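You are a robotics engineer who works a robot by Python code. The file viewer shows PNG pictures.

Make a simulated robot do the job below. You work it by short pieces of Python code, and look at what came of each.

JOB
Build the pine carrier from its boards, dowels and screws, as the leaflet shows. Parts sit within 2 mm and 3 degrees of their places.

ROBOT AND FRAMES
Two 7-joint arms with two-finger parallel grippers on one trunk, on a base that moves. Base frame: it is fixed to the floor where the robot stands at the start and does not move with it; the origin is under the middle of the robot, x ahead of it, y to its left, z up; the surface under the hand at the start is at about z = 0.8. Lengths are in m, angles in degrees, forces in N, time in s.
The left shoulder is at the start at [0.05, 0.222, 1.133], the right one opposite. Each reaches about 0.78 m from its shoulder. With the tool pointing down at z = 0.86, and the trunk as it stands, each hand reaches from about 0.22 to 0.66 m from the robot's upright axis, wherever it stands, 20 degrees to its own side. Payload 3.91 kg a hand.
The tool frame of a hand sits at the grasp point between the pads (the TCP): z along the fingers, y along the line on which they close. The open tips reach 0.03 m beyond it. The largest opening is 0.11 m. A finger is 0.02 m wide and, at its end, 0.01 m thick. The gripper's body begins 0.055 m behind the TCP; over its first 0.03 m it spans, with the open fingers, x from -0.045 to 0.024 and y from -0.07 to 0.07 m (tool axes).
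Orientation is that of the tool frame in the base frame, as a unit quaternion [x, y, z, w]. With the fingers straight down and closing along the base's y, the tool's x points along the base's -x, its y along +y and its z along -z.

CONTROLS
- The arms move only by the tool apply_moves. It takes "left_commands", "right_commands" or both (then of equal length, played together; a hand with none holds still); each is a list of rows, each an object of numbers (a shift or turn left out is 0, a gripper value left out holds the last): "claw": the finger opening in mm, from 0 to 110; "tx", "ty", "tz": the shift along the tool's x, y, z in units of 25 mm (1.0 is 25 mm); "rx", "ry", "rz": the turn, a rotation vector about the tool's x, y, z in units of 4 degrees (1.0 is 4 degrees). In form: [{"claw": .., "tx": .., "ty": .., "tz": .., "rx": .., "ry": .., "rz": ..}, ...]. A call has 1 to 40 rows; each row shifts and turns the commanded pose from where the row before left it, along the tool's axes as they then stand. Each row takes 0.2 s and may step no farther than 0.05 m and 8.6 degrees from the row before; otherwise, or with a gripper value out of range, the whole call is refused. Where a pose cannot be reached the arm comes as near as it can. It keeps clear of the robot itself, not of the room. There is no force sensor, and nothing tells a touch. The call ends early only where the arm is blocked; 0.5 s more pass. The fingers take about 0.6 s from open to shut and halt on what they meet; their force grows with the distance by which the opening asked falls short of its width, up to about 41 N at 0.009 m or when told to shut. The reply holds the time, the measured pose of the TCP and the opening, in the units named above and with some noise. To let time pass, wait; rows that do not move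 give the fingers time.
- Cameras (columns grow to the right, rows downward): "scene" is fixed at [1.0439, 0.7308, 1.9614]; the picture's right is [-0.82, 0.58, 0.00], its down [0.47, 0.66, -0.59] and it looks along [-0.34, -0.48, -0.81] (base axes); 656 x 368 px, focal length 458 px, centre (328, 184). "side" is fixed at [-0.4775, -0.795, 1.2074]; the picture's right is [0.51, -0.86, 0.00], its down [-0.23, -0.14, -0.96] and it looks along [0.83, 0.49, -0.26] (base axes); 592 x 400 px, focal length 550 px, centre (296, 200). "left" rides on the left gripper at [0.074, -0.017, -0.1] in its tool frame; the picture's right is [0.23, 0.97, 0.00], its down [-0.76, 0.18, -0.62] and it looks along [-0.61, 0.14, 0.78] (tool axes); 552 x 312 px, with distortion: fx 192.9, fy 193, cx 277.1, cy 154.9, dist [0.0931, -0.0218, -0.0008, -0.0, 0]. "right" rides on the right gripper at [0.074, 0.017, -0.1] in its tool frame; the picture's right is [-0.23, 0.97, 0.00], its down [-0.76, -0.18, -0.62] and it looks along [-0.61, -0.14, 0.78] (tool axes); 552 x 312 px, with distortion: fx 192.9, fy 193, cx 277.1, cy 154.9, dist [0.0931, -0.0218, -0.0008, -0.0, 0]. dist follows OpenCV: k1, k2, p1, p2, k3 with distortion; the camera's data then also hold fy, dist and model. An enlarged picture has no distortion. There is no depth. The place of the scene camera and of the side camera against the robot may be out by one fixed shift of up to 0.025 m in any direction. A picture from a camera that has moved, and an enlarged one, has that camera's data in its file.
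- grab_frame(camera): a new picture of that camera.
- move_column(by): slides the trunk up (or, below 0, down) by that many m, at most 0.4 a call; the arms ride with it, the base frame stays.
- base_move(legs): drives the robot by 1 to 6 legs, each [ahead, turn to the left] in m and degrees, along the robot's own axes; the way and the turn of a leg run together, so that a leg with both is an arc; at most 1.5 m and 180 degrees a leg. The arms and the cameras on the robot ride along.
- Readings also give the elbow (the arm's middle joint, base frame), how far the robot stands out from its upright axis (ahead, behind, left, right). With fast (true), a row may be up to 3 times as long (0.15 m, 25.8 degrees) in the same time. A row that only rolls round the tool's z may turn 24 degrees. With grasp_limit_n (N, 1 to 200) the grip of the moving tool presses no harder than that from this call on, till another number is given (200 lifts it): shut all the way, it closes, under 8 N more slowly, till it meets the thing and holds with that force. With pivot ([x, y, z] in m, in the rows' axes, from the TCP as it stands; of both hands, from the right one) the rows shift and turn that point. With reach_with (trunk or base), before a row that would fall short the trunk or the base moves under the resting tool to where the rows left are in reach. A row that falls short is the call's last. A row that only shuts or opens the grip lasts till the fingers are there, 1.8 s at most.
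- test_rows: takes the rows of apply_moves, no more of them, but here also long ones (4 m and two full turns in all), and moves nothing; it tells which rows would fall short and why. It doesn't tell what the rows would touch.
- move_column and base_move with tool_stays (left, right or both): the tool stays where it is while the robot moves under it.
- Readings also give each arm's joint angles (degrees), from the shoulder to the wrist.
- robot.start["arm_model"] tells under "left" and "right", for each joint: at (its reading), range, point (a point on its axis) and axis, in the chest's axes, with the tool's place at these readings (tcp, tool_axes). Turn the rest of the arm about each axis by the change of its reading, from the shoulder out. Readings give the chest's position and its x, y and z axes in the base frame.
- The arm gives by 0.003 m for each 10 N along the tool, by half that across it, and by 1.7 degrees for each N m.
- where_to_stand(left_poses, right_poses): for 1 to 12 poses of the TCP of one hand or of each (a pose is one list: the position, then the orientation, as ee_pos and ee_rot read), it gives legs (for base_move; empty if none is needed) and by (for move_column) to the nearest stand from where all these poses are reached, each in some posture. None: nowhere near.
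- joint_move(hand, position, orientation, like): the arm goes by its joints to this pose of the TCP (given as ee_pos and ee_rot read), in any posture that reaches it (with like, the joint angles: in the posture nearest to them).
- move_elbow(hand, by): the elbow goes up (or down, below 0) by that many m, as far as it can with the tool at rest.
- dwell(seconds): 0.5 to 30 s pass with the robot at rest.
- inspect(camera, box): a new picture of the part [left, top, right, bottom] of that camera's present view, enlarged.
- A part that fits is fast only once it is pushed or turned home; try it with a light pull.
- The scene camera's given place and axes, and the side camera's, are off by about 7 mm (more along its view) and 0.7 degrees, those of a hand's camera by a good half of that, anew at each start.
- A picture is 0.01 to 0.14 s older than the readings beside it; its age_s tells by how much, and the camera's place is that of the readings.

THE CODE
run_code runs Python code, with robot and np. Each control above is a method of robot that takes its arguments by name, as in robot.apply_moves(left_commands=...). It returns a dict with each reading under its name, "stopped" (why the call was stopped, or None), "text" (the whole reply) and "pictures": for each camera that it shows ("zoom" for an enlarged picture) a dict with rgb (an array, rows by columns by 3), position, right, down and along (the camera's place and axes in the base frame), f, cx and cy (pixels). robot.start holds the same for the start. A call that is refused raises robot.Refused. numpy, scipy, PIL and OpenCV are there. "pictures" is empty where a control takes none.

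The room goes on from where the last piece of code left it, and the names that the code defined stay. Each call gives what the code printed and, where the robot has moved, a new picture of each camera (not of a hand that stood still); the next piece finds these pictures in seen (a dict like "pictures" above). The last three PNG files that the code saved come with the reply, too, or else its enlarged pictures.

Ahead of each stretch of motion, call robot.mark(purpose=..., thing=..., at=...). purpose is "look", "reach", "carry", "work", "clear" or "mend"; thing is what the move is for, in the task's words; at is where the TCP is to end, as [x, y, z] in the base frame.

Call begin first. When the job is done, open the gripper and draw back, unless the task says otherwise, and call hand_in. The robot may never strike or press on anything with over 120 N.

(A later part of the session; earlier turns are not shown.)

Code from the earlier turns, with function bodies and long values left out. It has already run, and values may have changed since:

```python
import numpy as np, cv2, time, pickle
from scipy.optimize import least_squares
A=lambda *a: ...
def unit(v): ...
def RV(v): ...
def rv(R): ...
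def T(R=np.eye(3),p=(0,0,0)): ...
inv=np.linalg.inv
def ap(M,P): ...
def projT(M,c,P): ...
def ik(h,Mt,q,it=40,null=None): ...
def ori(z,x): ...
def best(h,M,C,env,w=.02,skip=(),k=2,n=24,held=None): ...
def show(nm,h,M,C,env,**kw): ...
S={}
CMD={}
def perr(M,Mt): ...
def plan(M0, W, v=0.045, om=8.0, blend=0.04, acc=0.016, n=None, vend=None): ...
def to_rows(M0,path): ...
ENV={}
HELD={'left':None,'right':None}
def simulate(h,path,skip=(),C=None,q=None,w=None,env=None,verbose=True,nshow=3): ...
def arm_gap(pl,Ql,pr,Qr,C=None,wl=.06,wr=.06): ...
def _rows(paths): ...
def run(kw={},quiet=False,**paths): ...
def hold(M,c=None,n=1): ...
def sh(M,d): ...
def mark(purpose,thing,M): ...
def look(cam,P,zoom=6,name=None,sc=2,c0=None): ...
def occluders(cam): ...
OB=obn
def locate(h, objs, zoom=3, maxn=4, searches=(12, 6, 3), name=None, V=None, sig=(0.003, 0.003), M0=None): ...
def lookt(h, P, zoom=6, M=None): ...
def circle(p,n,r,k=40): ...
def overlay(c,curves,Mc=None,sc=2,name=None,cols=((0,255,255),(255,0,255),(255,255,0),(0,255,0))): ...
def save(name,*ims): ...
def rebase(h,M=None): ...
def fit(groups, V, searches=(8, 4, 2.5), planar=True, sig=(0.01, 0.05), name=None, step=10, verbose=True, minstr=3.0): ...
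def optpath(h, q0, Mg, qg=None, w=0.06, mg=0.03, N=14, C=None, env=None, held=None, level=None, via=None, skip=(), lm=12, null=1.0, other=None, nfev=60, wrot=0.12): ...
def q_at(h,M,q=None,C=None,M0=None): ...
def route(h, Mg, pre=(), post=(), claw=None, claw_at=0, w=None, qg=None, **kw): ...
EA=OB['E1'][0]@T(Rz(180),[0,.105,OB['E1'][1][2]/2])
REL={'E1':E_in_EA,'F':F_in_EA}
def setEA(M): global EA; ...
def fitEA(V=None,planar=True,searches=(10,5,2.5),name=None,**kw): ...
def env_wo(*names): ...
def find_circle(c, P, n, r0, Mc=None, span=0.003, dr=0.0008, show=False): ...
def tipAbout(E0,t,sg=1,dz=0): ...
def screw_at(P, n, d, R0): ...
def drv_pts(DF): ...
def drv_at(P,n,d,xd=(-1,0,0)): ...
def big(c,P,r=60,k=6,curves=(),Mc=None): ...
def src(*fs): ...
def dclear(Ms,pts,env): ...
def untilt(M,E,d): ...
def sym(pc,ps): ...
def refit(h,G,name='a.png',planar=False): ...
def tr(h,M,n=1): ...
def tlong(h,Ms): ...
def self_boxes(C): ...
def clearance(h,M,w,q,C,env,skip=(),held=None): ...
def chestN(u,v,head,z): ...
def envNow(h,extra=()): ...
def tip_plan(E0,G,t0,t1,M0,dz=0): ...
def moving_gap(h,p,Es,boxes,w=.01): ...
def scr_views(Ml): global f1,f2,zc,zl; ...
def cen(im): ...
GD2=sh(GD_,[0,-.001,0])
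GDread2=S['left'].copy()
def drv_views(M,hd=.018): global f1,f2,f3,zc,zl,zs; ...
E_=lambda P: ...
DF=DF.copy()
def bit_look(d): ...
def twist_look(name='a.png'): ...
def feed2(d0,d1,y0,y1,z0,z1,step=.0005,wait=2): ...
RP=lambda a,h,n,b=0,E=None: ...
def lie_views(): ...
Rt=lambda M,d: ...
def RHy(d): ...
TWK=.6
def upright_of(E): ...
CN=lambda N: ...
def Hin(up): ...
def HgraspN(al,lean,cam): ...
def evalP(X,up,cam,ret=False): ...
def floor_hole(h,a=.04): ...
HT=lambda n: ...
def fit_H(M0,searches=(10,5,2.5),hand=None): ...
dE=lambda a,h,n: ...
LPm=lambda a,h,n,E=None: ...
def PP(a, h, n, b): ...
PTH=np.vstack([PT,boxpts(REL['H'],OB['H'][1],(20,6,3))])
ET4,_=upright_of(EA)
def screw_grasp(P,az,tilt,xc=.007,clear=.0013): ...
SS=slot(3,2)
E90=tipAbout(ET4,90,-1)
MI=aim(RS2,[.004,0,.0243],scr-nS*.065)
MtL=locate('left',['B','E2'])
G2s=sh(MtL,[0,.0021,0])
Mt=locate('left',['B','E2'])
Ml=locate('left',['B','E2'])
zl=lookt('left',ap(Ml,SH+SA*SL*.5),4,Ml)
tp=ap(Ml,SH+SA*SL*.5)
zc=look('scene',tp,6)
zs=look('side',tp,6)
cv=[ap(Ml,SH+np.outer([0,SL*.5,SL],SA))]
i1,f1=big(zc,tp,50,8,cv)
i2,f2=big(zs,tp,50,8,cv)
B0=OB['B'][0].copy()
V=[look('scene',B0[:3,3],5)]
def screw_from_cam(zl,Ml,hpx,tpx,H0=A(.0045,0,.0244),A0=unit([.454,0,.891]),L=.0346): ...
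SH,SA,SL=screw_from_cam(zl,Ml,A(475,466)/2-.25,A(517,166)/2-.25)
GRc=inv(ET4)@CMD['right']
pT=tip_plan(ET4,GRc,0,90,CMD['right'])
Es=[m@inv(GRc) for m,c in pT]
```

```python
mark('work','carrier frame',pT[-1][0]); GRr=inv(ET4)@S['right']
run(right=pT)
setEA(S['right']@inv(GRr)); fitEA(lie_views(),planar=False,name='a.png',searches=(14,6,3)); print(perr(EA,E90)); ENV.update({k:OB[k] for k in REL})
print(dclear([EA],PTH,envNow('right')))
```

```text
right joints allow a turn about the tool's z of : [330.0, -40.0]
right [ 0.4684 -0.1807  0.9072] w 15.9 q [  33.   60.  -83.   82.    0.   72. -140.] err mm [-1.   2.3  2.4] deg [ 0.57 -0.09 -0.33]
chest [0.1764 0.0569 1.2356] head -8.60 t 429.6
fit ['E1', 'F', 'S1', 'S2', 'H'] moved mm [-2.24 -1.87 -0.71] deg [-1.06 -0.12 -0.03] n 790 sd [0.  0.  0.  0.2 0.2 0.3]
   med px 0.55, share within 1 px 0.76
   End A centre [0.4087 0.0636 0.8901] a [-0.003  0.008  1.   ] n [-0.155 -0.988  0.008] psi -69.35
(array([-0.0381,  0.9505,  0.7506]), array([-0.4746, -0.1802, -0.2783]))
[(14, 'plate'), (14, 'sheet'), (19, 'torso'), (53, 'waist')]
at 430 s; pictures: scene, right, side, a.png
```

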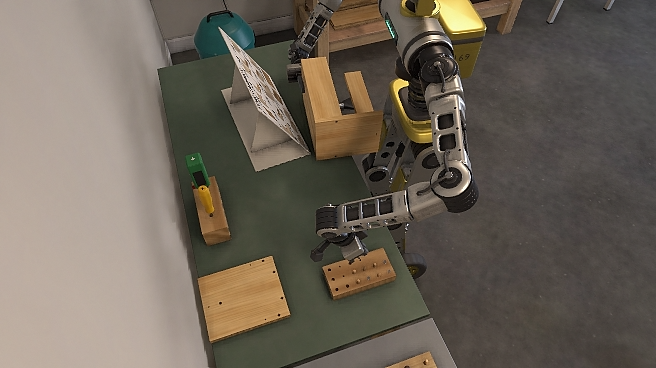

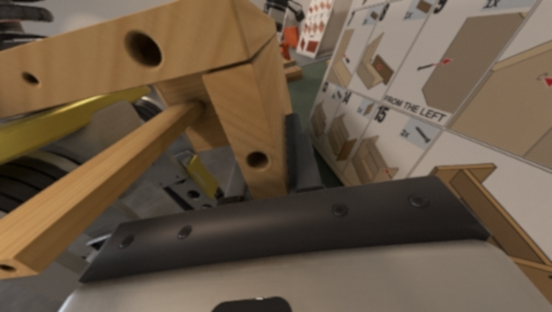

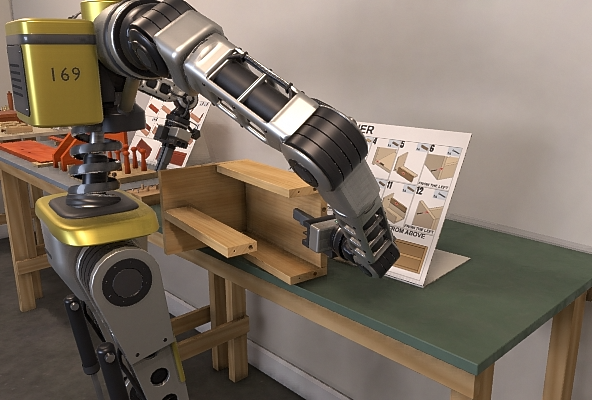

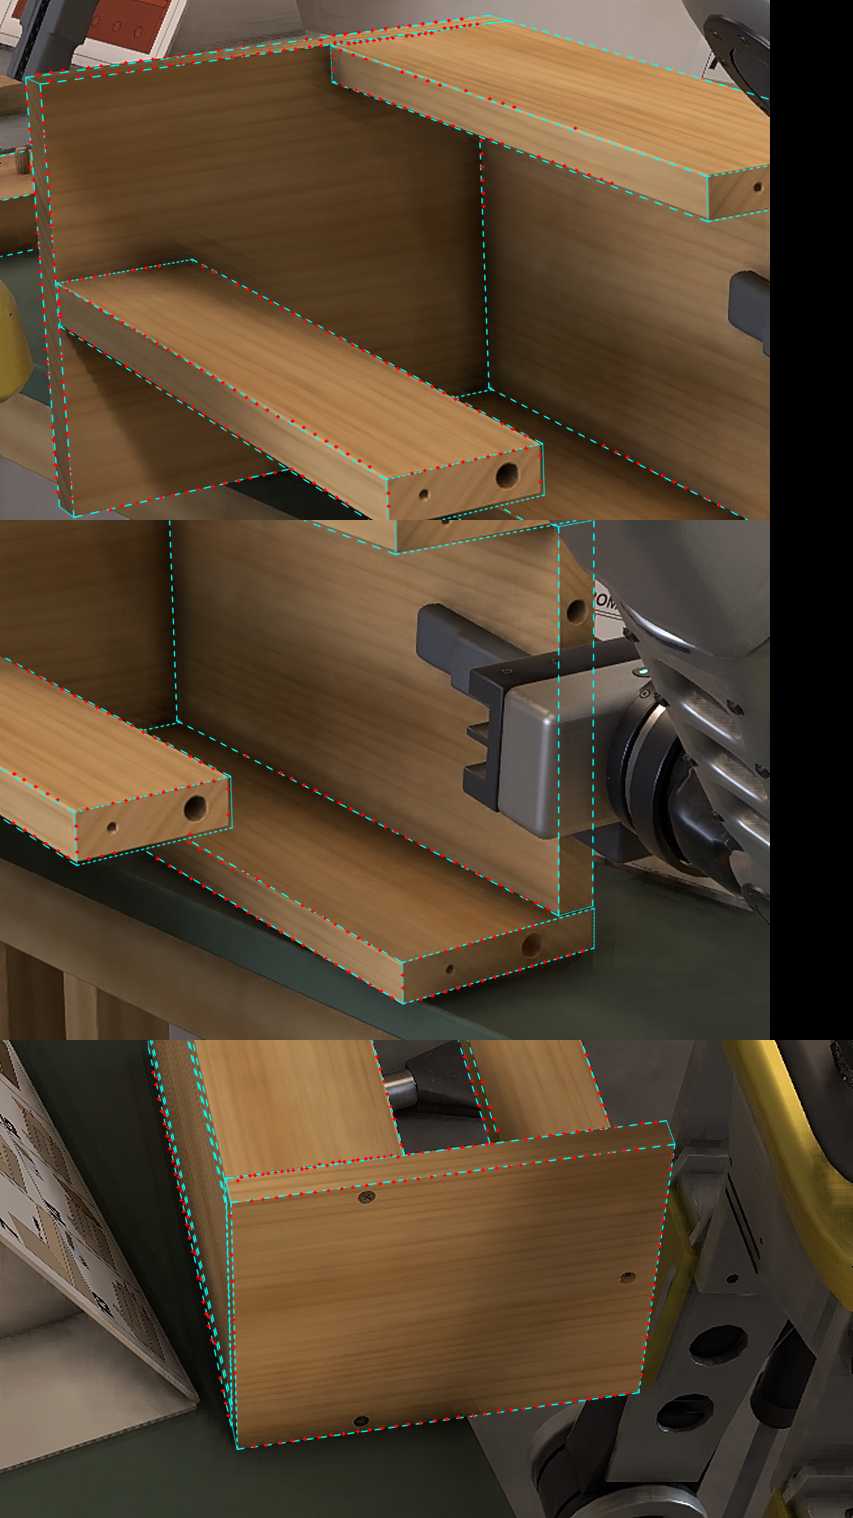

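```python
Ec=tipAbout(upright_of(tipAbout(EA,0,-1))[0],90,-1) if False else None
n_=unit([EA[0,2],EA[1,2],0]); a_=A(0,0,1.); Ec=T(np.c_[a_,np.cross(n_,a_),n_],[EA[0,3],EA[1,3],.8898]); print(perr(EA,Ec),'TWK',TWK)
envL=env_wo(*REL); envL.update({k:(Ec@REL[k],OB[k][1]) for k in REL})
nS=Ec[:3,2]; scr=ap(Ec,[0,.196,-.0156])
Dn=sh(CMD['right'],[0,0,-.002]); Bk=sh(Dn,nS*.092)
HRh=RP(0,.1805,.262)
WR=[Bk,(sh(RP(.006,.10,.335),[0,0,0]),78),RP(0,.1805,.325),HRh]
pR=hold(Dn)+hold(Dn,45)+plan(Dn,WR,blend=.012,vend=.01)
R0=RV(Ec[:3,0]*np.radians(27.8))@ori(nS,-Ec[:3,1])
if R0[:3,2]@Ec[:3,1]<0: R0=RV(-Ec[:3,0]*np.radians(27.8))@ori(nS,-Ec[:3,1])
RS2=R0; print((RS2@SA)@nS)
MI=screw_at(scr,nS,.03,RS2); MI0=screw_at(scr,nS,.09,RS2)
WL=[T(CMD['left'][:3,:3]@RV(rv(CMD['left'][:3,:3].T@MI[:3,:3])*.55),[.44,.34,.95]),sh(MI0,[.008,0,.008]),MI]
pL=plan(CMD['left'],WL,blend=.025,vend=.01,n=len(pR))
QR,_=simulate('right',pR,env=envL,nshow=5); QL,_=simulate('left',pL,env=envL,nshow=5); print(arm_gap(pL,QL,pR,QR))
R_,n=_rows({'left':pL,'right':pR}); print(robot.test_rows(**R_)['text'])
```

```text
(array([0.    , 0.    , 0.7506]), array([-0.4751, -0.179 ,  0.001 ])) TWK 0.6
0.9999885449553602
right 12 rows; ik err 0.0 mm; limit margin (8, 7, 8); q end [  16.   77.  -90.  100.    0.   66. -164.] clear [(-1, 'finger', 'F', 0), (6, 'box', 'F', 1), (10, 'tip', 'H', 9), (15, 'tip', 'torso', 11), (20, 'tip', 'F', 5)]
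left 16 rows; ik err 0.0 mm; limit margin (26, 6, 0); q end [  42.   62. -107.  101.  -19.   65.  -54.] clear [(11, 'held', 'pins', 0), (19, 'tip', 'torso', 15), (20, 'body', 'bench', 15), (25, 'held', 'block', 0), (30, 'held', 'E1', 15)]
(0.306, 'tip', 'tip', 15)
every row is in reach
at 430 s; pictures: scene, side
```

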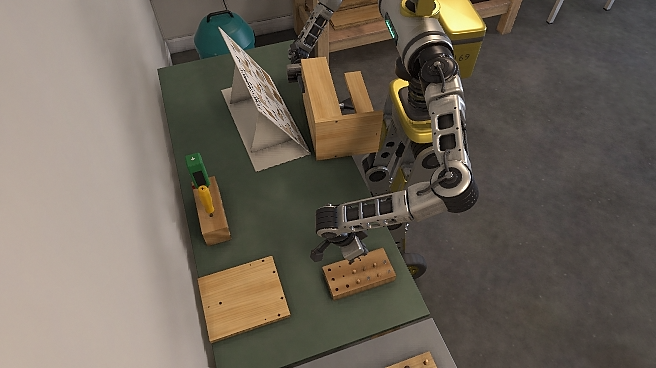

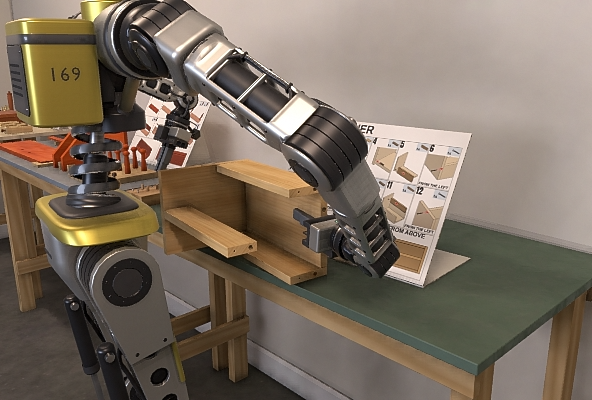

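```python
WR=[Bk,(RP(.006,.10,.335),76),RP(0,.1805,.33),RP(0,.1805,.30)]
pR=hold(Dn)+hold(Dn,45)+plan(Dn,WR,blend=.012,vend=.01)
mark('carry','screw',MI)
run(left=pL,right=pR)
setEA(Ec); fitEA(lie_views(),planar=True,name='a.png',searches=(8,4,2.5)); print(perr(EA,Ec)); Ec=EA.copy(); ENV.update({k:OB[k] for k in REL})
nS=Ec[:3,2]; scr=ap(Ec,[0,.196,-.0156])
P=ap(Ec,[0,.165,.28]); z=lookt('right',P,4); Pc,rr,sc=find_circle(z,P,nS,.004,span=.006,dr=.0004); d=P-Pc; print('R true-read',(Ec[:3,:3].T@d*1e3).round(2),rr,sc); MtR=sh(S['right'],d); print('R true',ap(inv(Ec),MtR[:3,3])*1e3); save('b.png',overlay(z,[circle(Pc,nS,rr,16)]))
```

```text
left joints allow a turn about the tool's z of : [130.0, -240.0]
right joints allow a turn about the tool's z of : [350.0, -10.0]
left [0.3402 0.1823 0.8913] w 6.3 q [  42.   62. -107.  102.  -19.   65.  -54.] err mm [-2.   3.1  1.5] deg [-0.12 -0.07 -0.03]
right [ 0.2845 -0.2177  0.8916] w 75.9 q [  14.   80.  -88.   97.   -0.   72. -164.] err mm [-3.   3.2  1.8] deg [-0.52  0.03 -0.03]
chest [0.1762 0.0574 1.2359] head -8.60 t 433.2
fit ['E1', 'F', 'S1', 'S2', 'H'] moved mm [ 0.31 -1.41  0.  ] deg [0.   0.   0.09] n 539 sd [0.  0.  0.  0.  0.  0.3]
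   med px 0.53, share within 1 px 0.72
   End A centre [0.4088 0.0622 0.8898] a [ 0. -0.  1.] n [-0.154 -0.988 -0.   ] psi 141.31
(array([ 0.1621, -1.2738,  0.0014]), array([0.0001, 0.0001, 0.0858]))
R true-read [-0.65 -1.48  0.  ] 0.0038 0.631139600901248
R true [  1.1523 183.2859 295.7491]
at 433 s; pictures: scene, right, left, side, a.png, b.png
```

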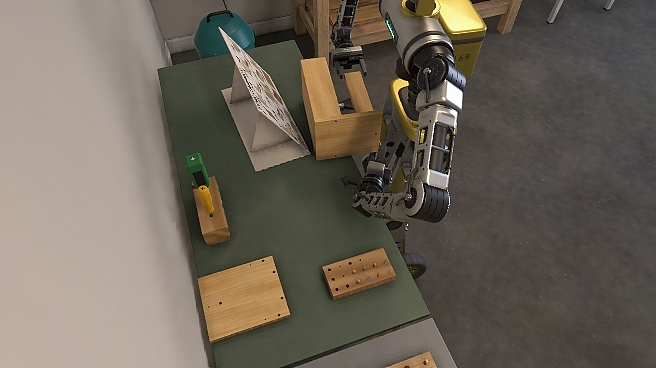

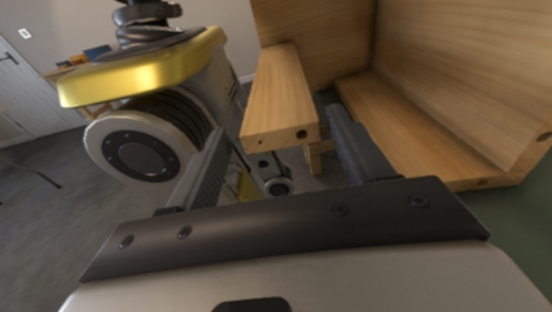

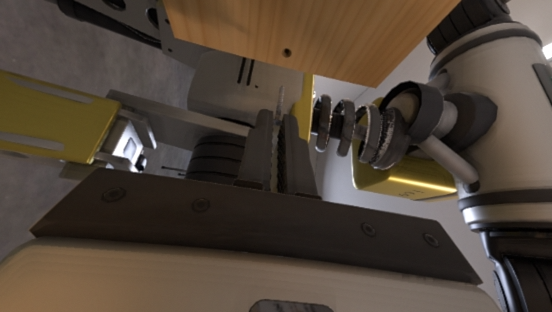

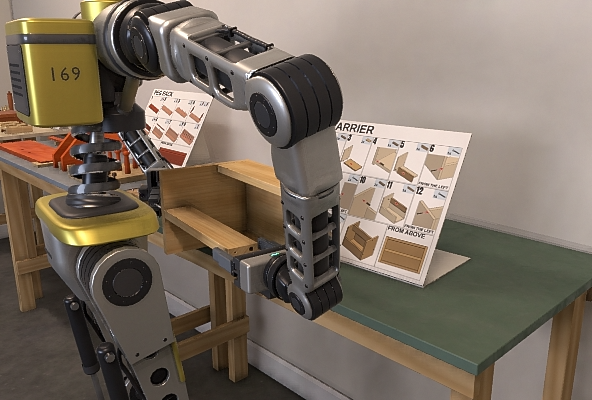

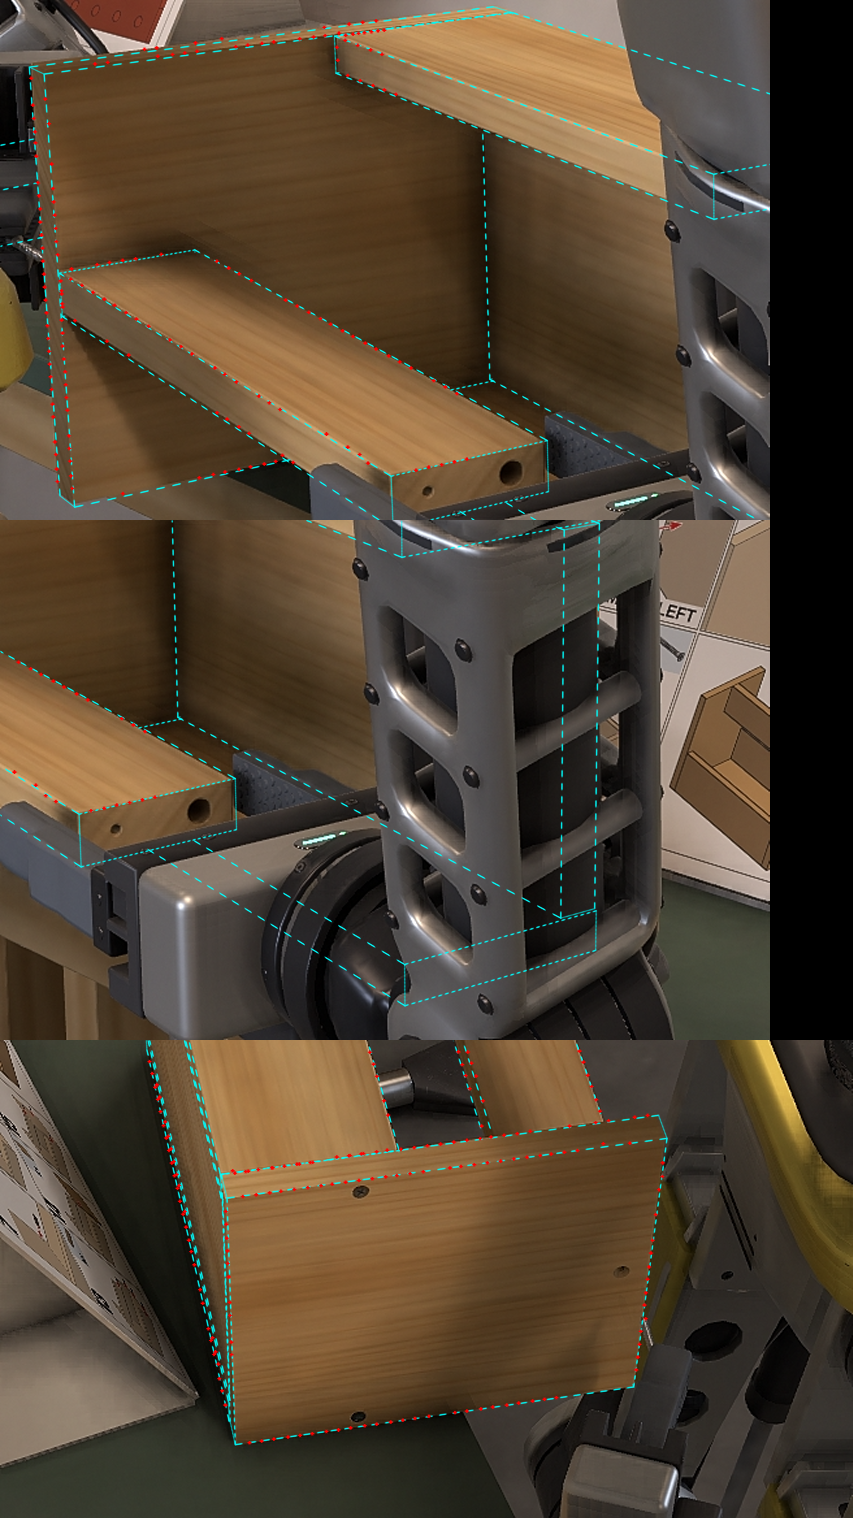

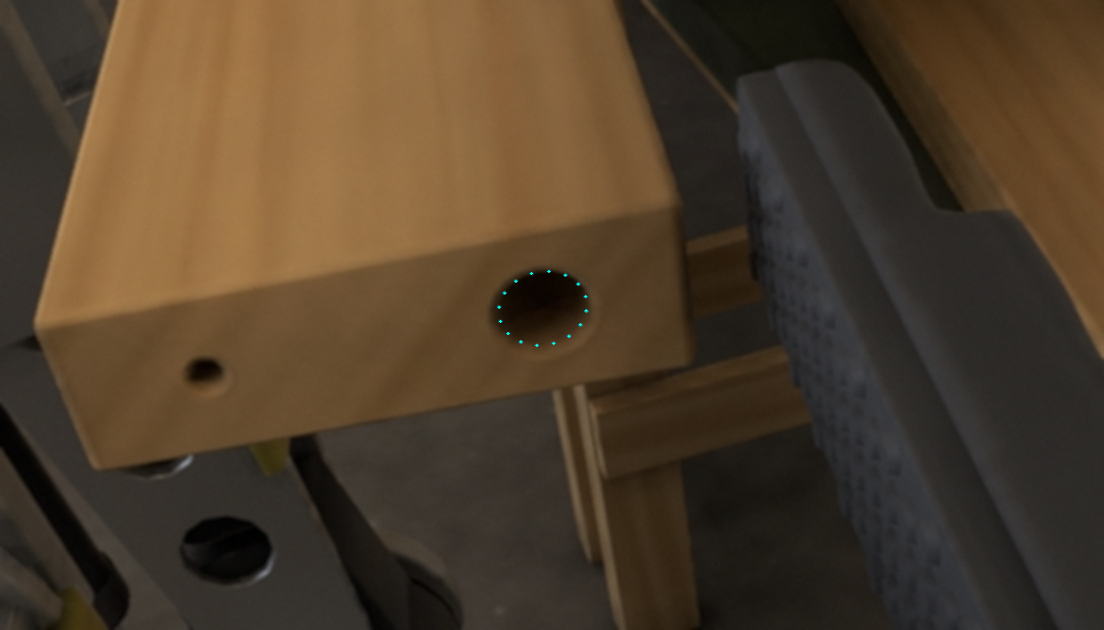

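```python
offR=MtR[:3,3]-S['right'][:3,3]+nS*.002
rebase('right',sh(S['right'],offR)); G=RP(0,.181,.228)
p=plan(CMD['right'],[(RP(0,.181,.27),68),G],blend=.01,vend=.006,v=.025)
t=robot.test_rows(right_commands=to_rows(CMD['right'],p))['text']; print(t); assert 'every' in t
mark('reach','handle',G)
run(right=p); now=ap(inv(Ec),S['right'][:3,3]+offR); print(now*1e3)
if abs(now[1]-.1805)<.0016: run(right=hold(G,0)); print(ap(inv(Ec),S['right'][:3,3]+offR)*1e3)
fitEA(lie_views(),planar=True,searches=(8,4,2.5)); print(perr(EA,Ec))
```

```text
every row is in reach
right joints allow a turn about the tool's z of : [350.0, -10.0]
right [ 0.2989 -0.1487  0.8916] w 67.8 q [  17.   74.  -91.  104.    1.   60. -164.] err mm [0.3 2.7 1.8] deg [ 0.24 -0.21  0.07]
chest [0.1763 0.0573 1.2356] head -8.60 t 434.4
[  1.1523 179.6506 227.3053]
right joints allow a turn about the tool's z of : [350.0, -10.0]
right [ 0.2993 -0.1499  0.8906] w 57.9 q [  17.   74.  -91.  105.    1.   60. -164.] err mm [0.6 1.4 0.8] deg [ 0.18 -0.16 -0.11]
chest [0.1762 0.0574 1.2356] head -8.60 t 435.4
[  0.1523 179.1081 228.4867]
fit ['E1', 'F', 'S1', 'S2', 'H'] moved mm [0.34 0.06 0.  ] deg [0.   0.   0.05] n 485 sd [0.  0.  0.  0.  0.  0.3]
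   med px 0.48, share within 1 px 0.72
   End A centre [0.4091 0.0623 0.8898] a [ 0. -0.  1.] n [-0.153 -0.988 -0.   ] psi 150.55
(array([0.2518, 0.1445, 0.0015]), array([0.    , 0.0001, 0.0539]))
at 435 s; pictures: scene, right, side, 1361_zoom.png, 1362_zoom.png, 1363_zoom.png
```

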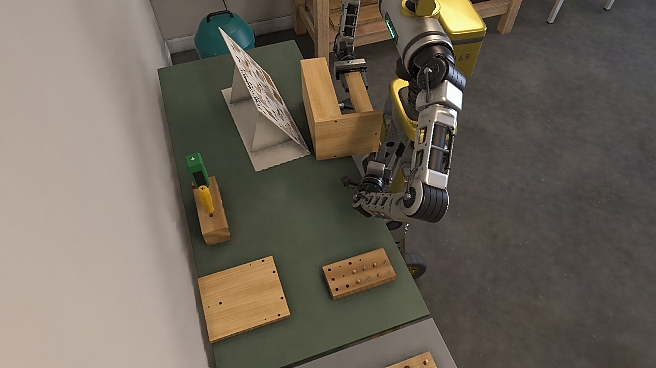

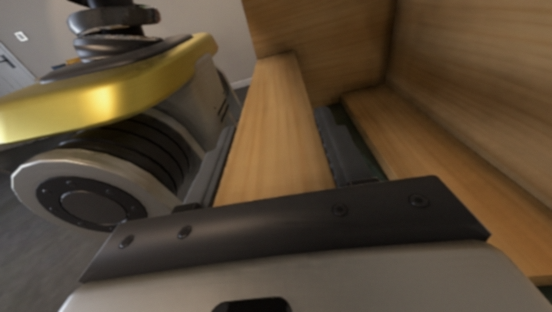

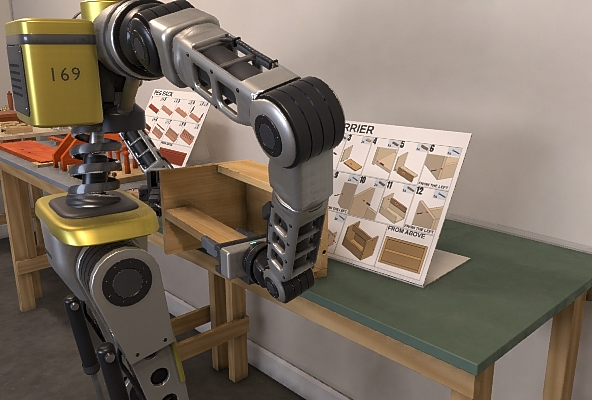

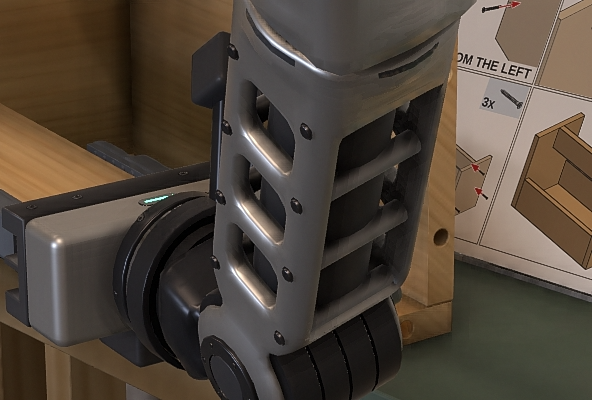

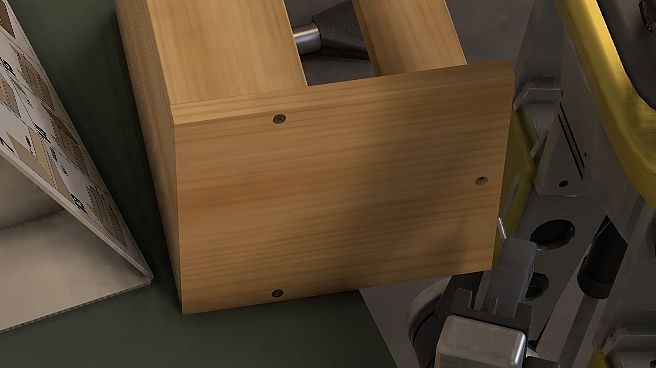

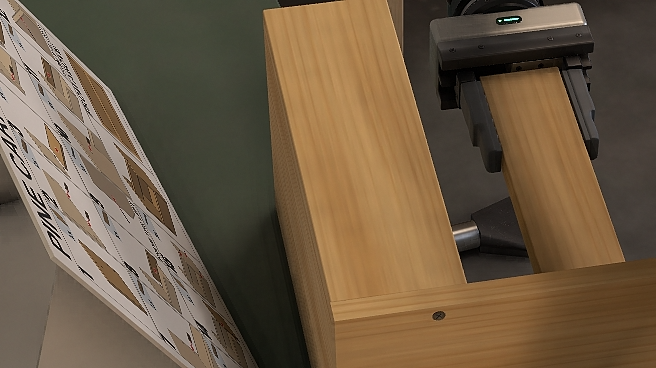

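```python
Ec=EA.copy(); nS=Ec[:3,2]; scr=ap(Ec,[0,.196,-.0156]); ENV.update({k:OB[k] for k in REL})
Ml=locate('left',['E1'],name='b.png'); print('tip in EA',(ap(inv(Ec),ap(Ml,SH+SA*SL))*1e3).round(2),'axis',(Ec[:3,:3].T@Ml[:3,:3]@SA).round(3))
zl=lookt('left',scr-nS*.025,4,Ml); tp=ap(Ml,SH+SA*SL); zc=look('scene',tp,6); cv=[circle(scr,nS,.004,16),ap(Ml,SH+np.outer([0,SL*.5,SL],SA)),np.atleast_2d(scr)]
i2,f2=big(zc,tp,45,7,cv); save('a.png',np.hstack([overlay(zl,cv)[:630,200:900],i2]))
```

```text
locate left seen-read mm [ 0.91 -2.7  -1.78] deg [-0.29 -0.25  0.01] n 55 med 0.04 sd [2.06 1.67 1.47 1.92 2.34 2.99]
tip in EA [  0.08 197.5  -47.81] axis [0.006 0.003 1.   ]
at 435 s; pictures: b.png, a.png
```

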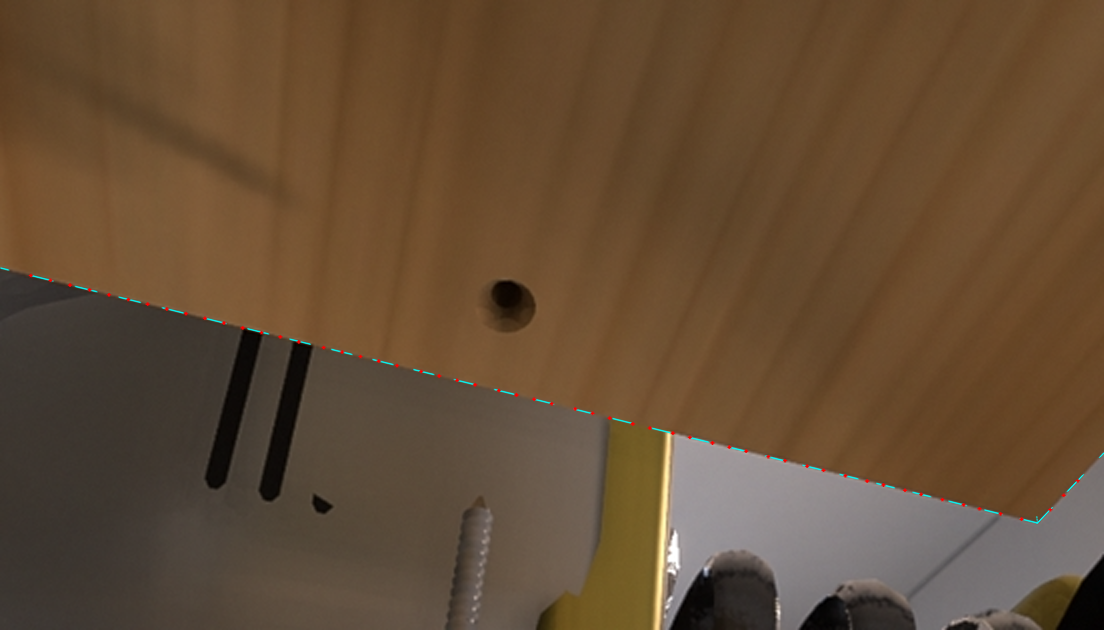

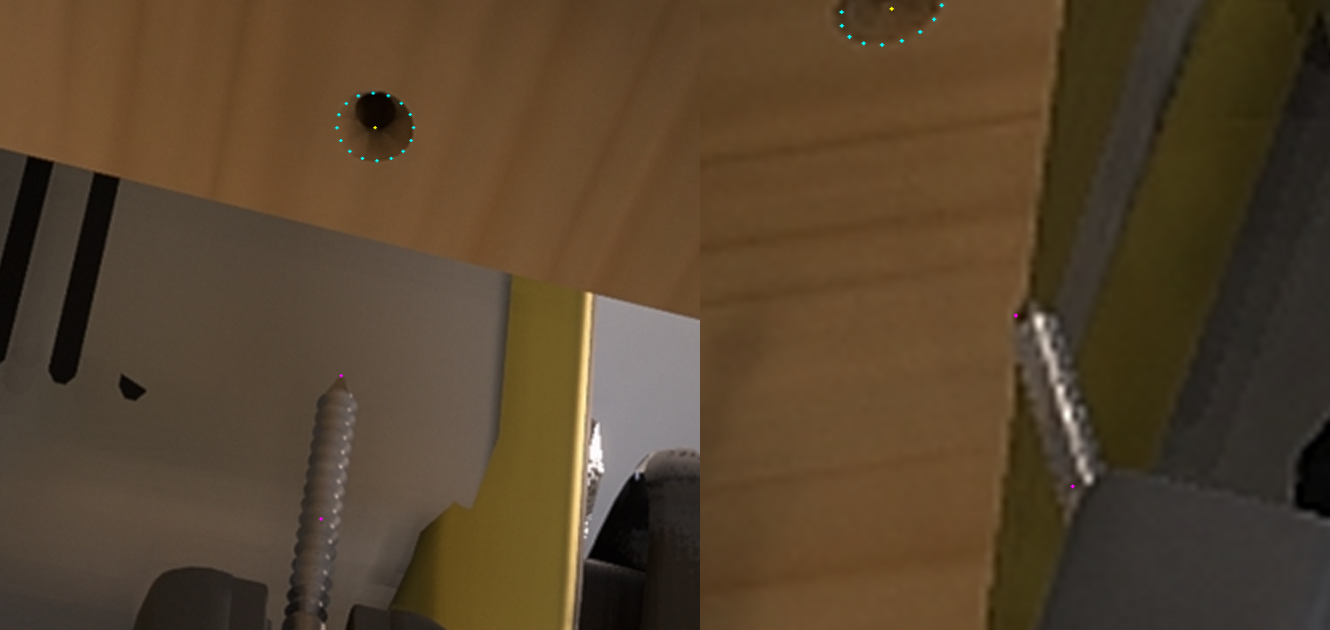

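```python
Ml=sh(Ml,Ec[:3,:3]@A(0,.0003,.0008)); rebase('left',Ml); offL=Ml[:3,3]-S['left'][:3,3]
M6=screw_at(scr,nS,.006,Ml[:3,:3])
run(left=plan(CMD['left'],[M6],acc=.006))
Ml=locate('left',['E1'],M0=sh(S['left'],offL)); print('tip in EA',(ap(inv(Ec),ap(Ml,SH+SA*SL))*1e3).round(2),'by reading',(ap(inv(Ec),ap(sh(S['left'],offL),SH+SA*SL))*1e3).round(2))
scr_views(Ml)
```

```text
left joints allow a turn about the tool's z of : [130.0, -250.0]
left [0.3377 0.1562 0.8919] w 6.3 q [  42.   59. -108.  104.  -18.   60.  -53.] err mm [-0.9  2.2  2.1] deg [0.24 0.17 0.27]
chest [0.1762 0.0574 1.2356] head -8.60 t 436.7
locate left seen-read mm [ 0.86  1.22 -1.09] deg [-0.18 -0.23  0.04] n 125 med 0.07 sd [0.18 0.03 0.16 1.08 1.5  1.61]
tip in EA [ -0.86 195.24 -21.66] by reading [  0.12 195.95 -20.33]
at 437 s; pictures: scene, left, side, a.png
```

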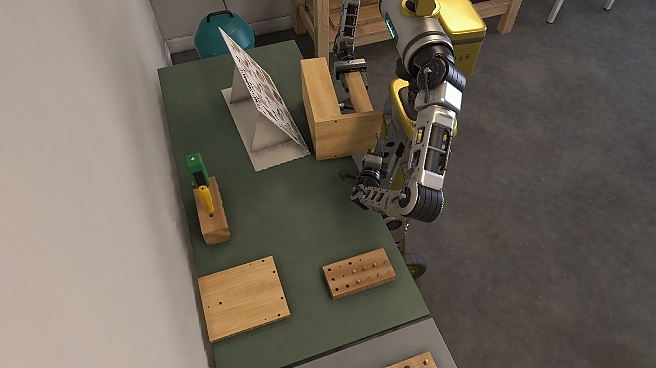

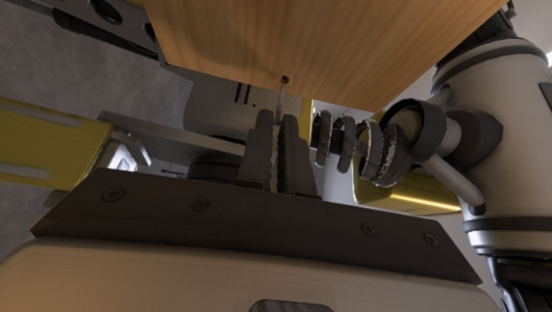

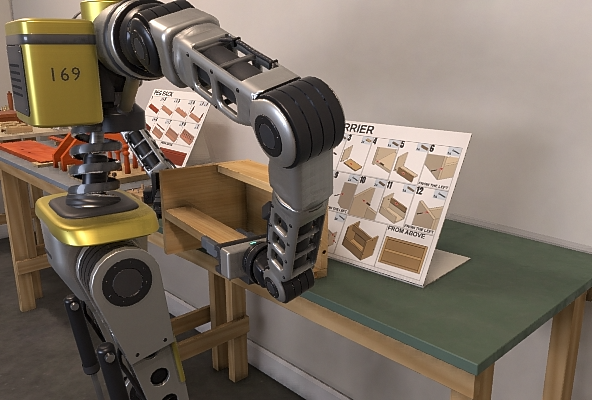

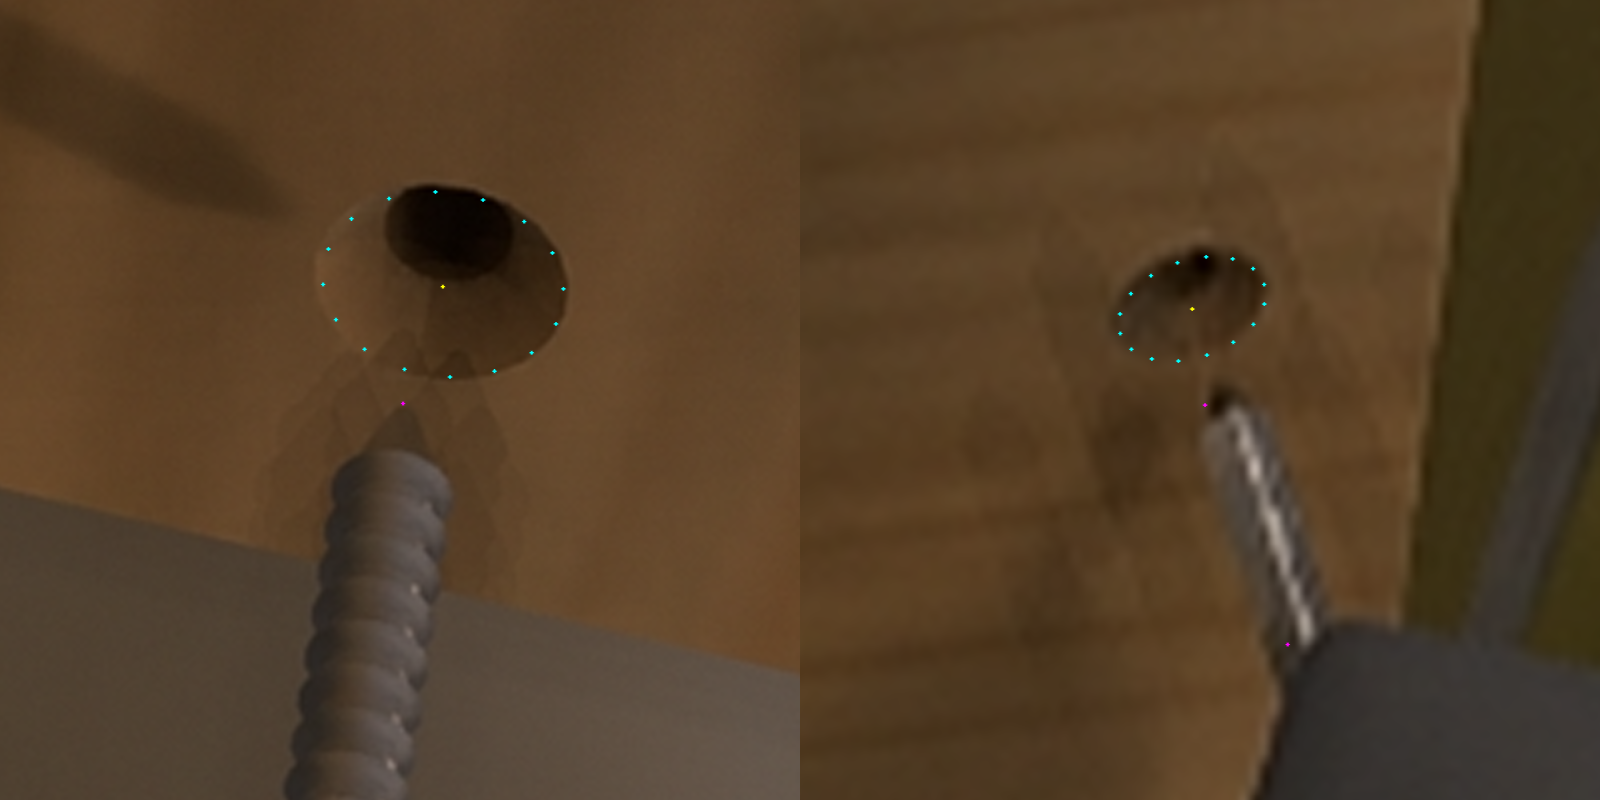

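```python
Ml=sh(Ml,Ec[:3,:3]@A(0,.0005,.0005)); rebase('left',Ml); offL=Ml[:3,3]-S['left'][:3,3]
M0_=screw_at(scr,nS,0.0,Ml[:3,:3]); M1_=screw_at(scr,nS,-.0178,Ml[:3,:3])
mark('work','screw',M1_)
run(left=plan(CMD['left'],[M0_,M1_],v=.004,acc=.003,blend=.002))
Ml=locate('left',['E1'],M0=sh(S['left'],offL)); print('tip in EA',(ap(inv(Ec),ap(Ml,SH+SA*SL))*1e3).round(2),'by reading',(ap(inv(Ec),ap(sh(S['left'],offL),SH+SA*SL))*1e3).round(2))
zl=lookt('left',scr-nS*.01,6,Ml); zc=look('scene',scr,6); cv=[circle(scr,nS,.004,16),ap(Ml,SH+np.outer([0,SL*.5],SA))]
save('a.png',np.hstack([big(zl,scr-nS*.01,150,2,cv)[0],big(zc,scr-nS*.01,50,6,cv)[0]]))
```

```text
left joints allow a turn about the tool's z of : [140.0, -250.0]
left [0.3362 0.1324 0.8917] w 6.3 q [  42.   56. -108.  104.  -19.   57.  -52.] err mm [1.3 2.  1.9] deg [ 0.33  0.21 -0.28]
chest [0.1763 0.0573 1.2356] head -8.60 t 438.3
locate left seen-read mm [-0.9   2.13  0.69] deg [-0.15 -0.32  0.12] n 97 med 0.07 sd [0.15 0.02 0.11 0.82 1.33 1.33]
tip in EA [ -0.5  195.24   0.56] by reading [ -1.25 194.15   2.51]
at 438 s; pictures: scene, left, side, a.png
```

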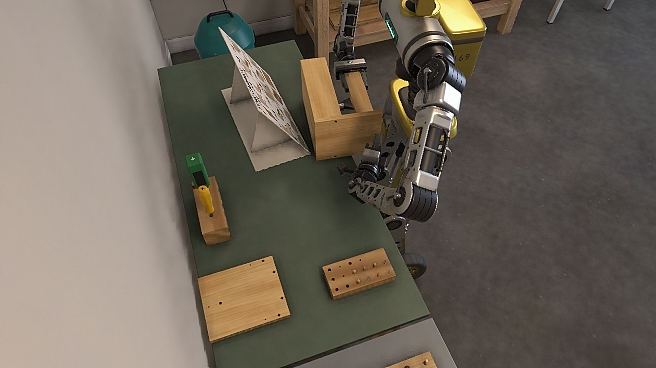

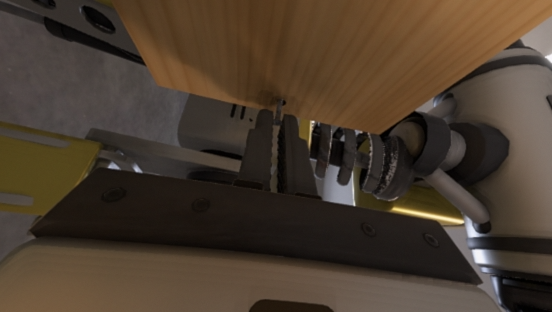

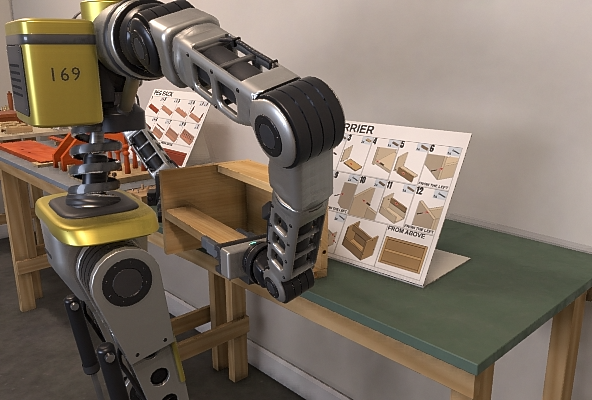

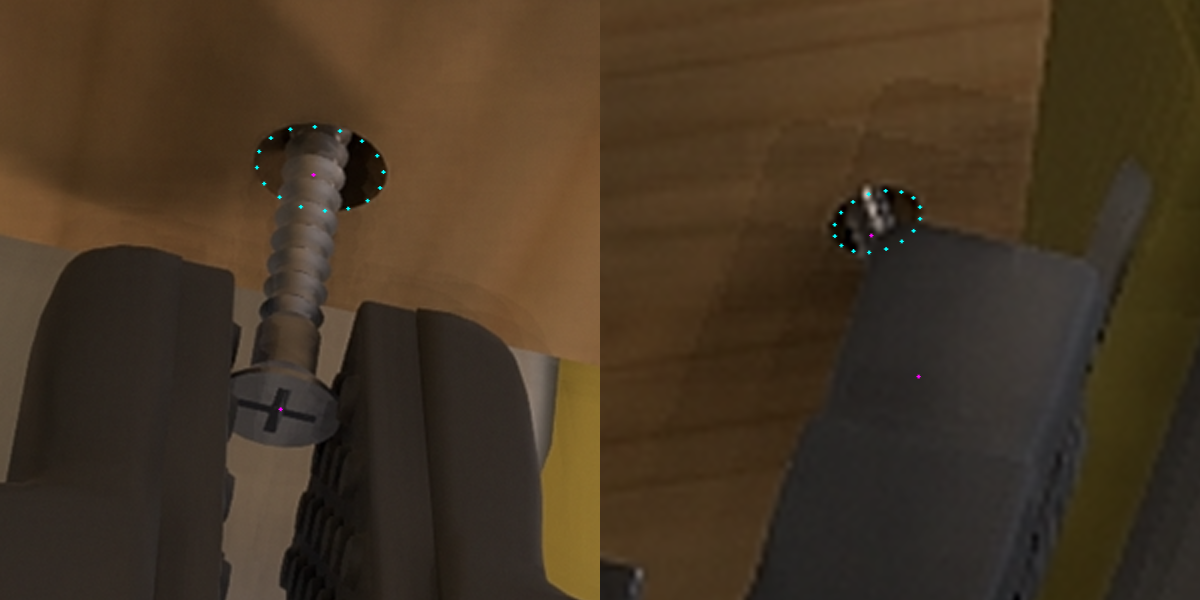

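```python
HELD['left']=None
print('GD2',GD2.round(3).tolist()); print('GDread2',GDread2[:3,3] if GDread2.ndim==2 else GDread2)
PRE=GD2@T(p=[0,0,-.085])
show('drv','left',GD2,S['C'],env_wo('driver'),w=.062,k=4,n=50)
Bk=sh(CMD['left'],-nS*.04+A(0,0,.003))
W=route('left',PRE,pre=[Bk],claw=62,claw_at=4,w=.062)
p=plan(CMD['left'],W,blend=.02); Q,L=simulate('left',p,nshow=5); print(np.degrees(Q).round()[::3]); print(np.array([m[:3,3] for m,c in p]).round(3)[::3])
print(robot.test_rows(left_commands=to_rows(CMD['left'],p))['text'])
```

```text
GD2 [[-0.883, 0.0, 0.469, 0.875], [0.0, 1.0, -0.0, 0.123], [-0.469, 0.0, -0.883, 0.981], [0.0, 0.0, 0.0, 1.0]]
GDread2 [0.8755 0.1246 0.9796]
drv left 
    0.034 [  83.   16.  -95.   47. -110.   59. -133.] (0.0341, 'body', 'yellow') elbow [0.55 0.29 1.2 ]
    0.034 [  85.   16. -102.   47. -105.   57. -132.] (0.0341, 'body', 'yellow') elbow [0.56 0.29 1.21]
    0.034 [  86.   16. -102.   47. -105.   57. -132.] (0.0341, 'body', 'yellow') elbow [0.56 0.29 1.21]
    0.034 [  86.   16. -102.   47.   75.  -57.   48.] (0.0341, 'body', 'yellow') elbow [0.56 0.29 1.21]
optpath left costs [0.041, 0.048, 0.048] len 0.52 q end [  96.   24. -104.   68. -104.   65. -122.]
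left 25 rows; ik err 0.0 mm; limit margin (25, 6, 13); q end [  96.   24. -103.   68. -105.   66. -123.] clear [(12, 'tip', 'driver', 24), (19, 'tip', 'torso', 0), (22, 'body', 'bench', 0), (25, 'tip', 'E1', 0), (37, 'body', 'sheet', 15)]
[[  42.   58. -108.  103.  -19.   59.  -53.]
 [  53.   57. -106.  101.  -28.   69.  -51.]
 [  65.   51. -103.   96.  -39.   78.  -53.]
 [  74.   44. -101.   90.  -49.   85.  -59.]
 [  82.   37. -100.   84.  -61.   89.  -70.]
 [  88.   31. -100.   80.  -73.   90.  -83.]
 [  93.   27. -101.   76.  -85.   85.  -97.]
 [  95.   25. -102.   72.  -97.   75. -112.]
 [  96.   24. -103.   68. -105.   66. -123.]]
[[0.337 0.146 0.891]
 [0.391 0.165 0.909]
 [0.455 0.159 0.927]
 [0.518 0.153 0.947]
 [0.582 0.146 0.968]
 [0.648 0.139 0.99 ]
 [0.716 0.132 1.014]
 [0.784 0.124 1.039]
 [0.835 0.123 1.056]]
every row is in reach
at 438 s; pictures: scene, side
```

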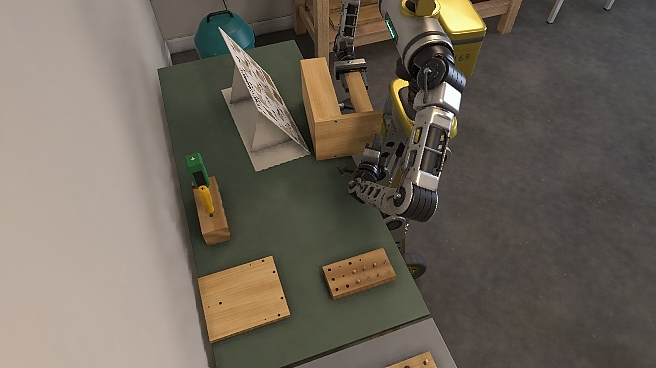

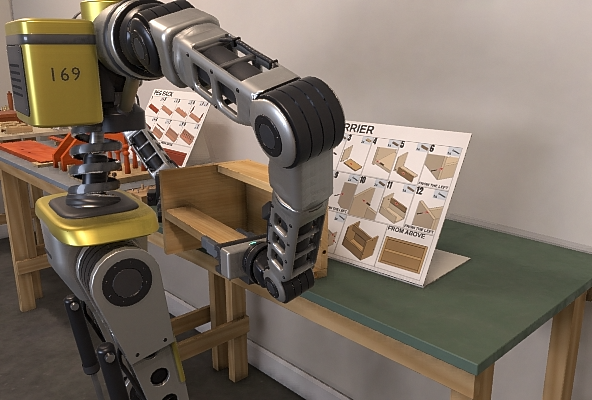

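```python
hpD=drv_pts(DF); envD=env_wo('driver')
for roll in (0,60,90,120,150,180,210,240,270):
    xd=RV(nS*np.radians(roll))@Ec[:3,1]
    o=[]
    for d in (.06,0):
        M=drv_at(scr,nS,d,xd); b=best('left',M,S['C'],{k:v for k,v in envD.items() if k!='E1' and k!='H'},w=.042,k=1,n=24,held=hpD); o.append([(round(float(s),3),q.astype(int).tolist(),c) for s,q,c,e in b])
    print(roll,xd.round(1),o)
```

```text
0 [-1.   0.2  0. ] [[(0.035, [-47, 13, 35, 97, 124, -98, -26], (0.0347, 'held', 'torso'))], [(0.005, [1, 78, -92, 105, 31, 67, 76], (0.0048, 'held', 'torso'))]]
60 [-0.5  0.1 -0.9] [[(0.004, [-1, 65, -80, 75, 13, 103, 39], (0.0036, 'body', 'bench'))], [(0.006, [-2, 63, -79, 83, 12, 92, 37], (0.0062, 'held', 'torso'))]]
90 [-0.  0. -1.] [[(-0.037, [-8, 58, -57, 68, -6, 111, 24], (-0.0371, 'wrist', 'bench'))], [(-0.028, [-28, 40, -17, 77, 151, -106, -136], (-0.0279, 'wrist', 'bench'))]]
120 [ 0.5 -0.1 -0.9] [[(-0.044, [32, 60, -113, 68, 1, 110, -21], (-0.0437, 'wrist', 'bench'))], [(-0.044, [29, 59, -107, 77, 0, 99, -18], (-0.0437, 'wrist', 'bench'))]]
150 [ 0.9 -0.1 -0.5] [[(-0.055, [47, 62, -125, 75, -5, 101, -48], (-0.0553, 'wrist', 'pins'))], [(-0.021, [45, 61, -121, 84, -5, 91, -44], (-0.0215, 'wrist', 'block'))]]
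180 [ 1.  -0.2 -0. ] [[(-0.008, [51, 71, -120, 86, -17, 89, -66], (-0.0082, 'wrist', 'pins'))], [(0.002, [38, 70, -102, 94, -21, 80, -58], (0.0018, 'held', 'torso'))]]
210 [ 0.9 -0.1  0.5] [[(0.034, [-21, 76, -30, 97, 140, -83, 107], (0.0335, 'body', 'bench'))], [(0.007, [26, 79, -86, 105, -32, 67, -76], (0.0062, 'held', 'torso'))]]
240 [ 0.5 -0.1  0.9] [[(0.035, [-47, 49, 18, 107, 114, -92, 98], (0.0347, 'held', 'torso'))], [(0.006, [-47, 56, 6, 116, -64, 76, -79], (0.0062, 'held', 'torso'))]]
270 [ 0. -0.  1.] [[(0.033, [-50, 31, 31, 113, -76, 95, -107], (0.0347, 'held', 'torso'))], [(0.014, [-47, 22, 27, 122, 95, -95, 79], (0.0138, 'held', 'torso'))]]
at 438 s; pictures: none, as the robot has not moved
```

```python
qG=ik('left',inv(S['C'])@GD2,Q[-1])[0]; LIFT=sh(GD2,[0,0,.085]); P1=sh(LIFT,[-.07,.03,.012])
pa=plan(CMD['left'],W,blend=.02)
envD=env_wo('driver'); HELD['left']=hpD; res={}
for roll in (270,310,360):
    xd=RV(nS*np.radians(roll))@Ec[:3,1]; M=drv_at(scr,nS,.07,xd); Me=drv_at(scr,nS,-.015,xd)
    q1=q_at('left',P1,q_at('left',LIFT,qG)); Wd=optpath('left',q1,M,w=.042,held=hpD[::2],env=envD)
    p2=plan(LIFT,[P1]+Wd+[Me],blend=.02); Q2,L2=simulate('left',p2,q=q_at('left',LIFT,qG),w=.042,env={k:v for k,v in envD.items() if k not in('E1','H')},nshow=4)
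    rows=to_rows(CMD['left'],pa[3::4]+[(PRE,None),(GD2,None),(LIFT,None)]+p2[1::2]+[(Me,None)]); print(len(rows),robot.test_rows(left_commands=rows[:40])['text'][:200]); res[roll]=Wd
HELD['left']=None
```

```text
optpath left costs [0.049, 0.168, 0.185, 0.283] len 0.54 q end [  43.   98. -111.  111.  -17.   51. -151.]
left 22 rows; ik err 0.0 mm; limit margin (20, 4, 21); q end [  41.   91. -111.  124.  -19.   33. -147.] clear [(10, 'tip', 'torso', 21), (14, 'held', 'torso', 20), (24, 'held', 'holder', 0), (28, 'held', 'yellow', 1)]
21 every row is in reach
optpath left costs [0.059, 0.114, 0.184, 0.535] len 0.55 q end [ -45.   98.  -44.  110. -152.  -56.  -50.]
left 22 rows; ik err 0.0 mm; limit margin (1, 1, 21); q end [ -65.   90.  -19.  122. -155.  -37.  -51.] clear [(5, 'held', 'torso', 21), (24, 'held', 'holder', 0), (25, 'body', 'bench', 15), (28, 'held', 'yellow', 1)]
21 every row is in reach
optpath left costs [0.118, 0.163, 0.269] len 0.56 q end [  39.   79. -135.   95.   36.   82.   77.]
left 51 rows; ik err 0.0 mm; limit margin (9, 3, 48); q end [  39.   73. -137.  107.   43.   71.   65.] clear [(5, 'held', 'torso', 49), (24, 'held', 'holder', 0), (27, 'body', 'bench', 42), (27, 'cam', 'bench', 36)]
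35 every row is in reach
at 438 s; pictures: scene, side
```

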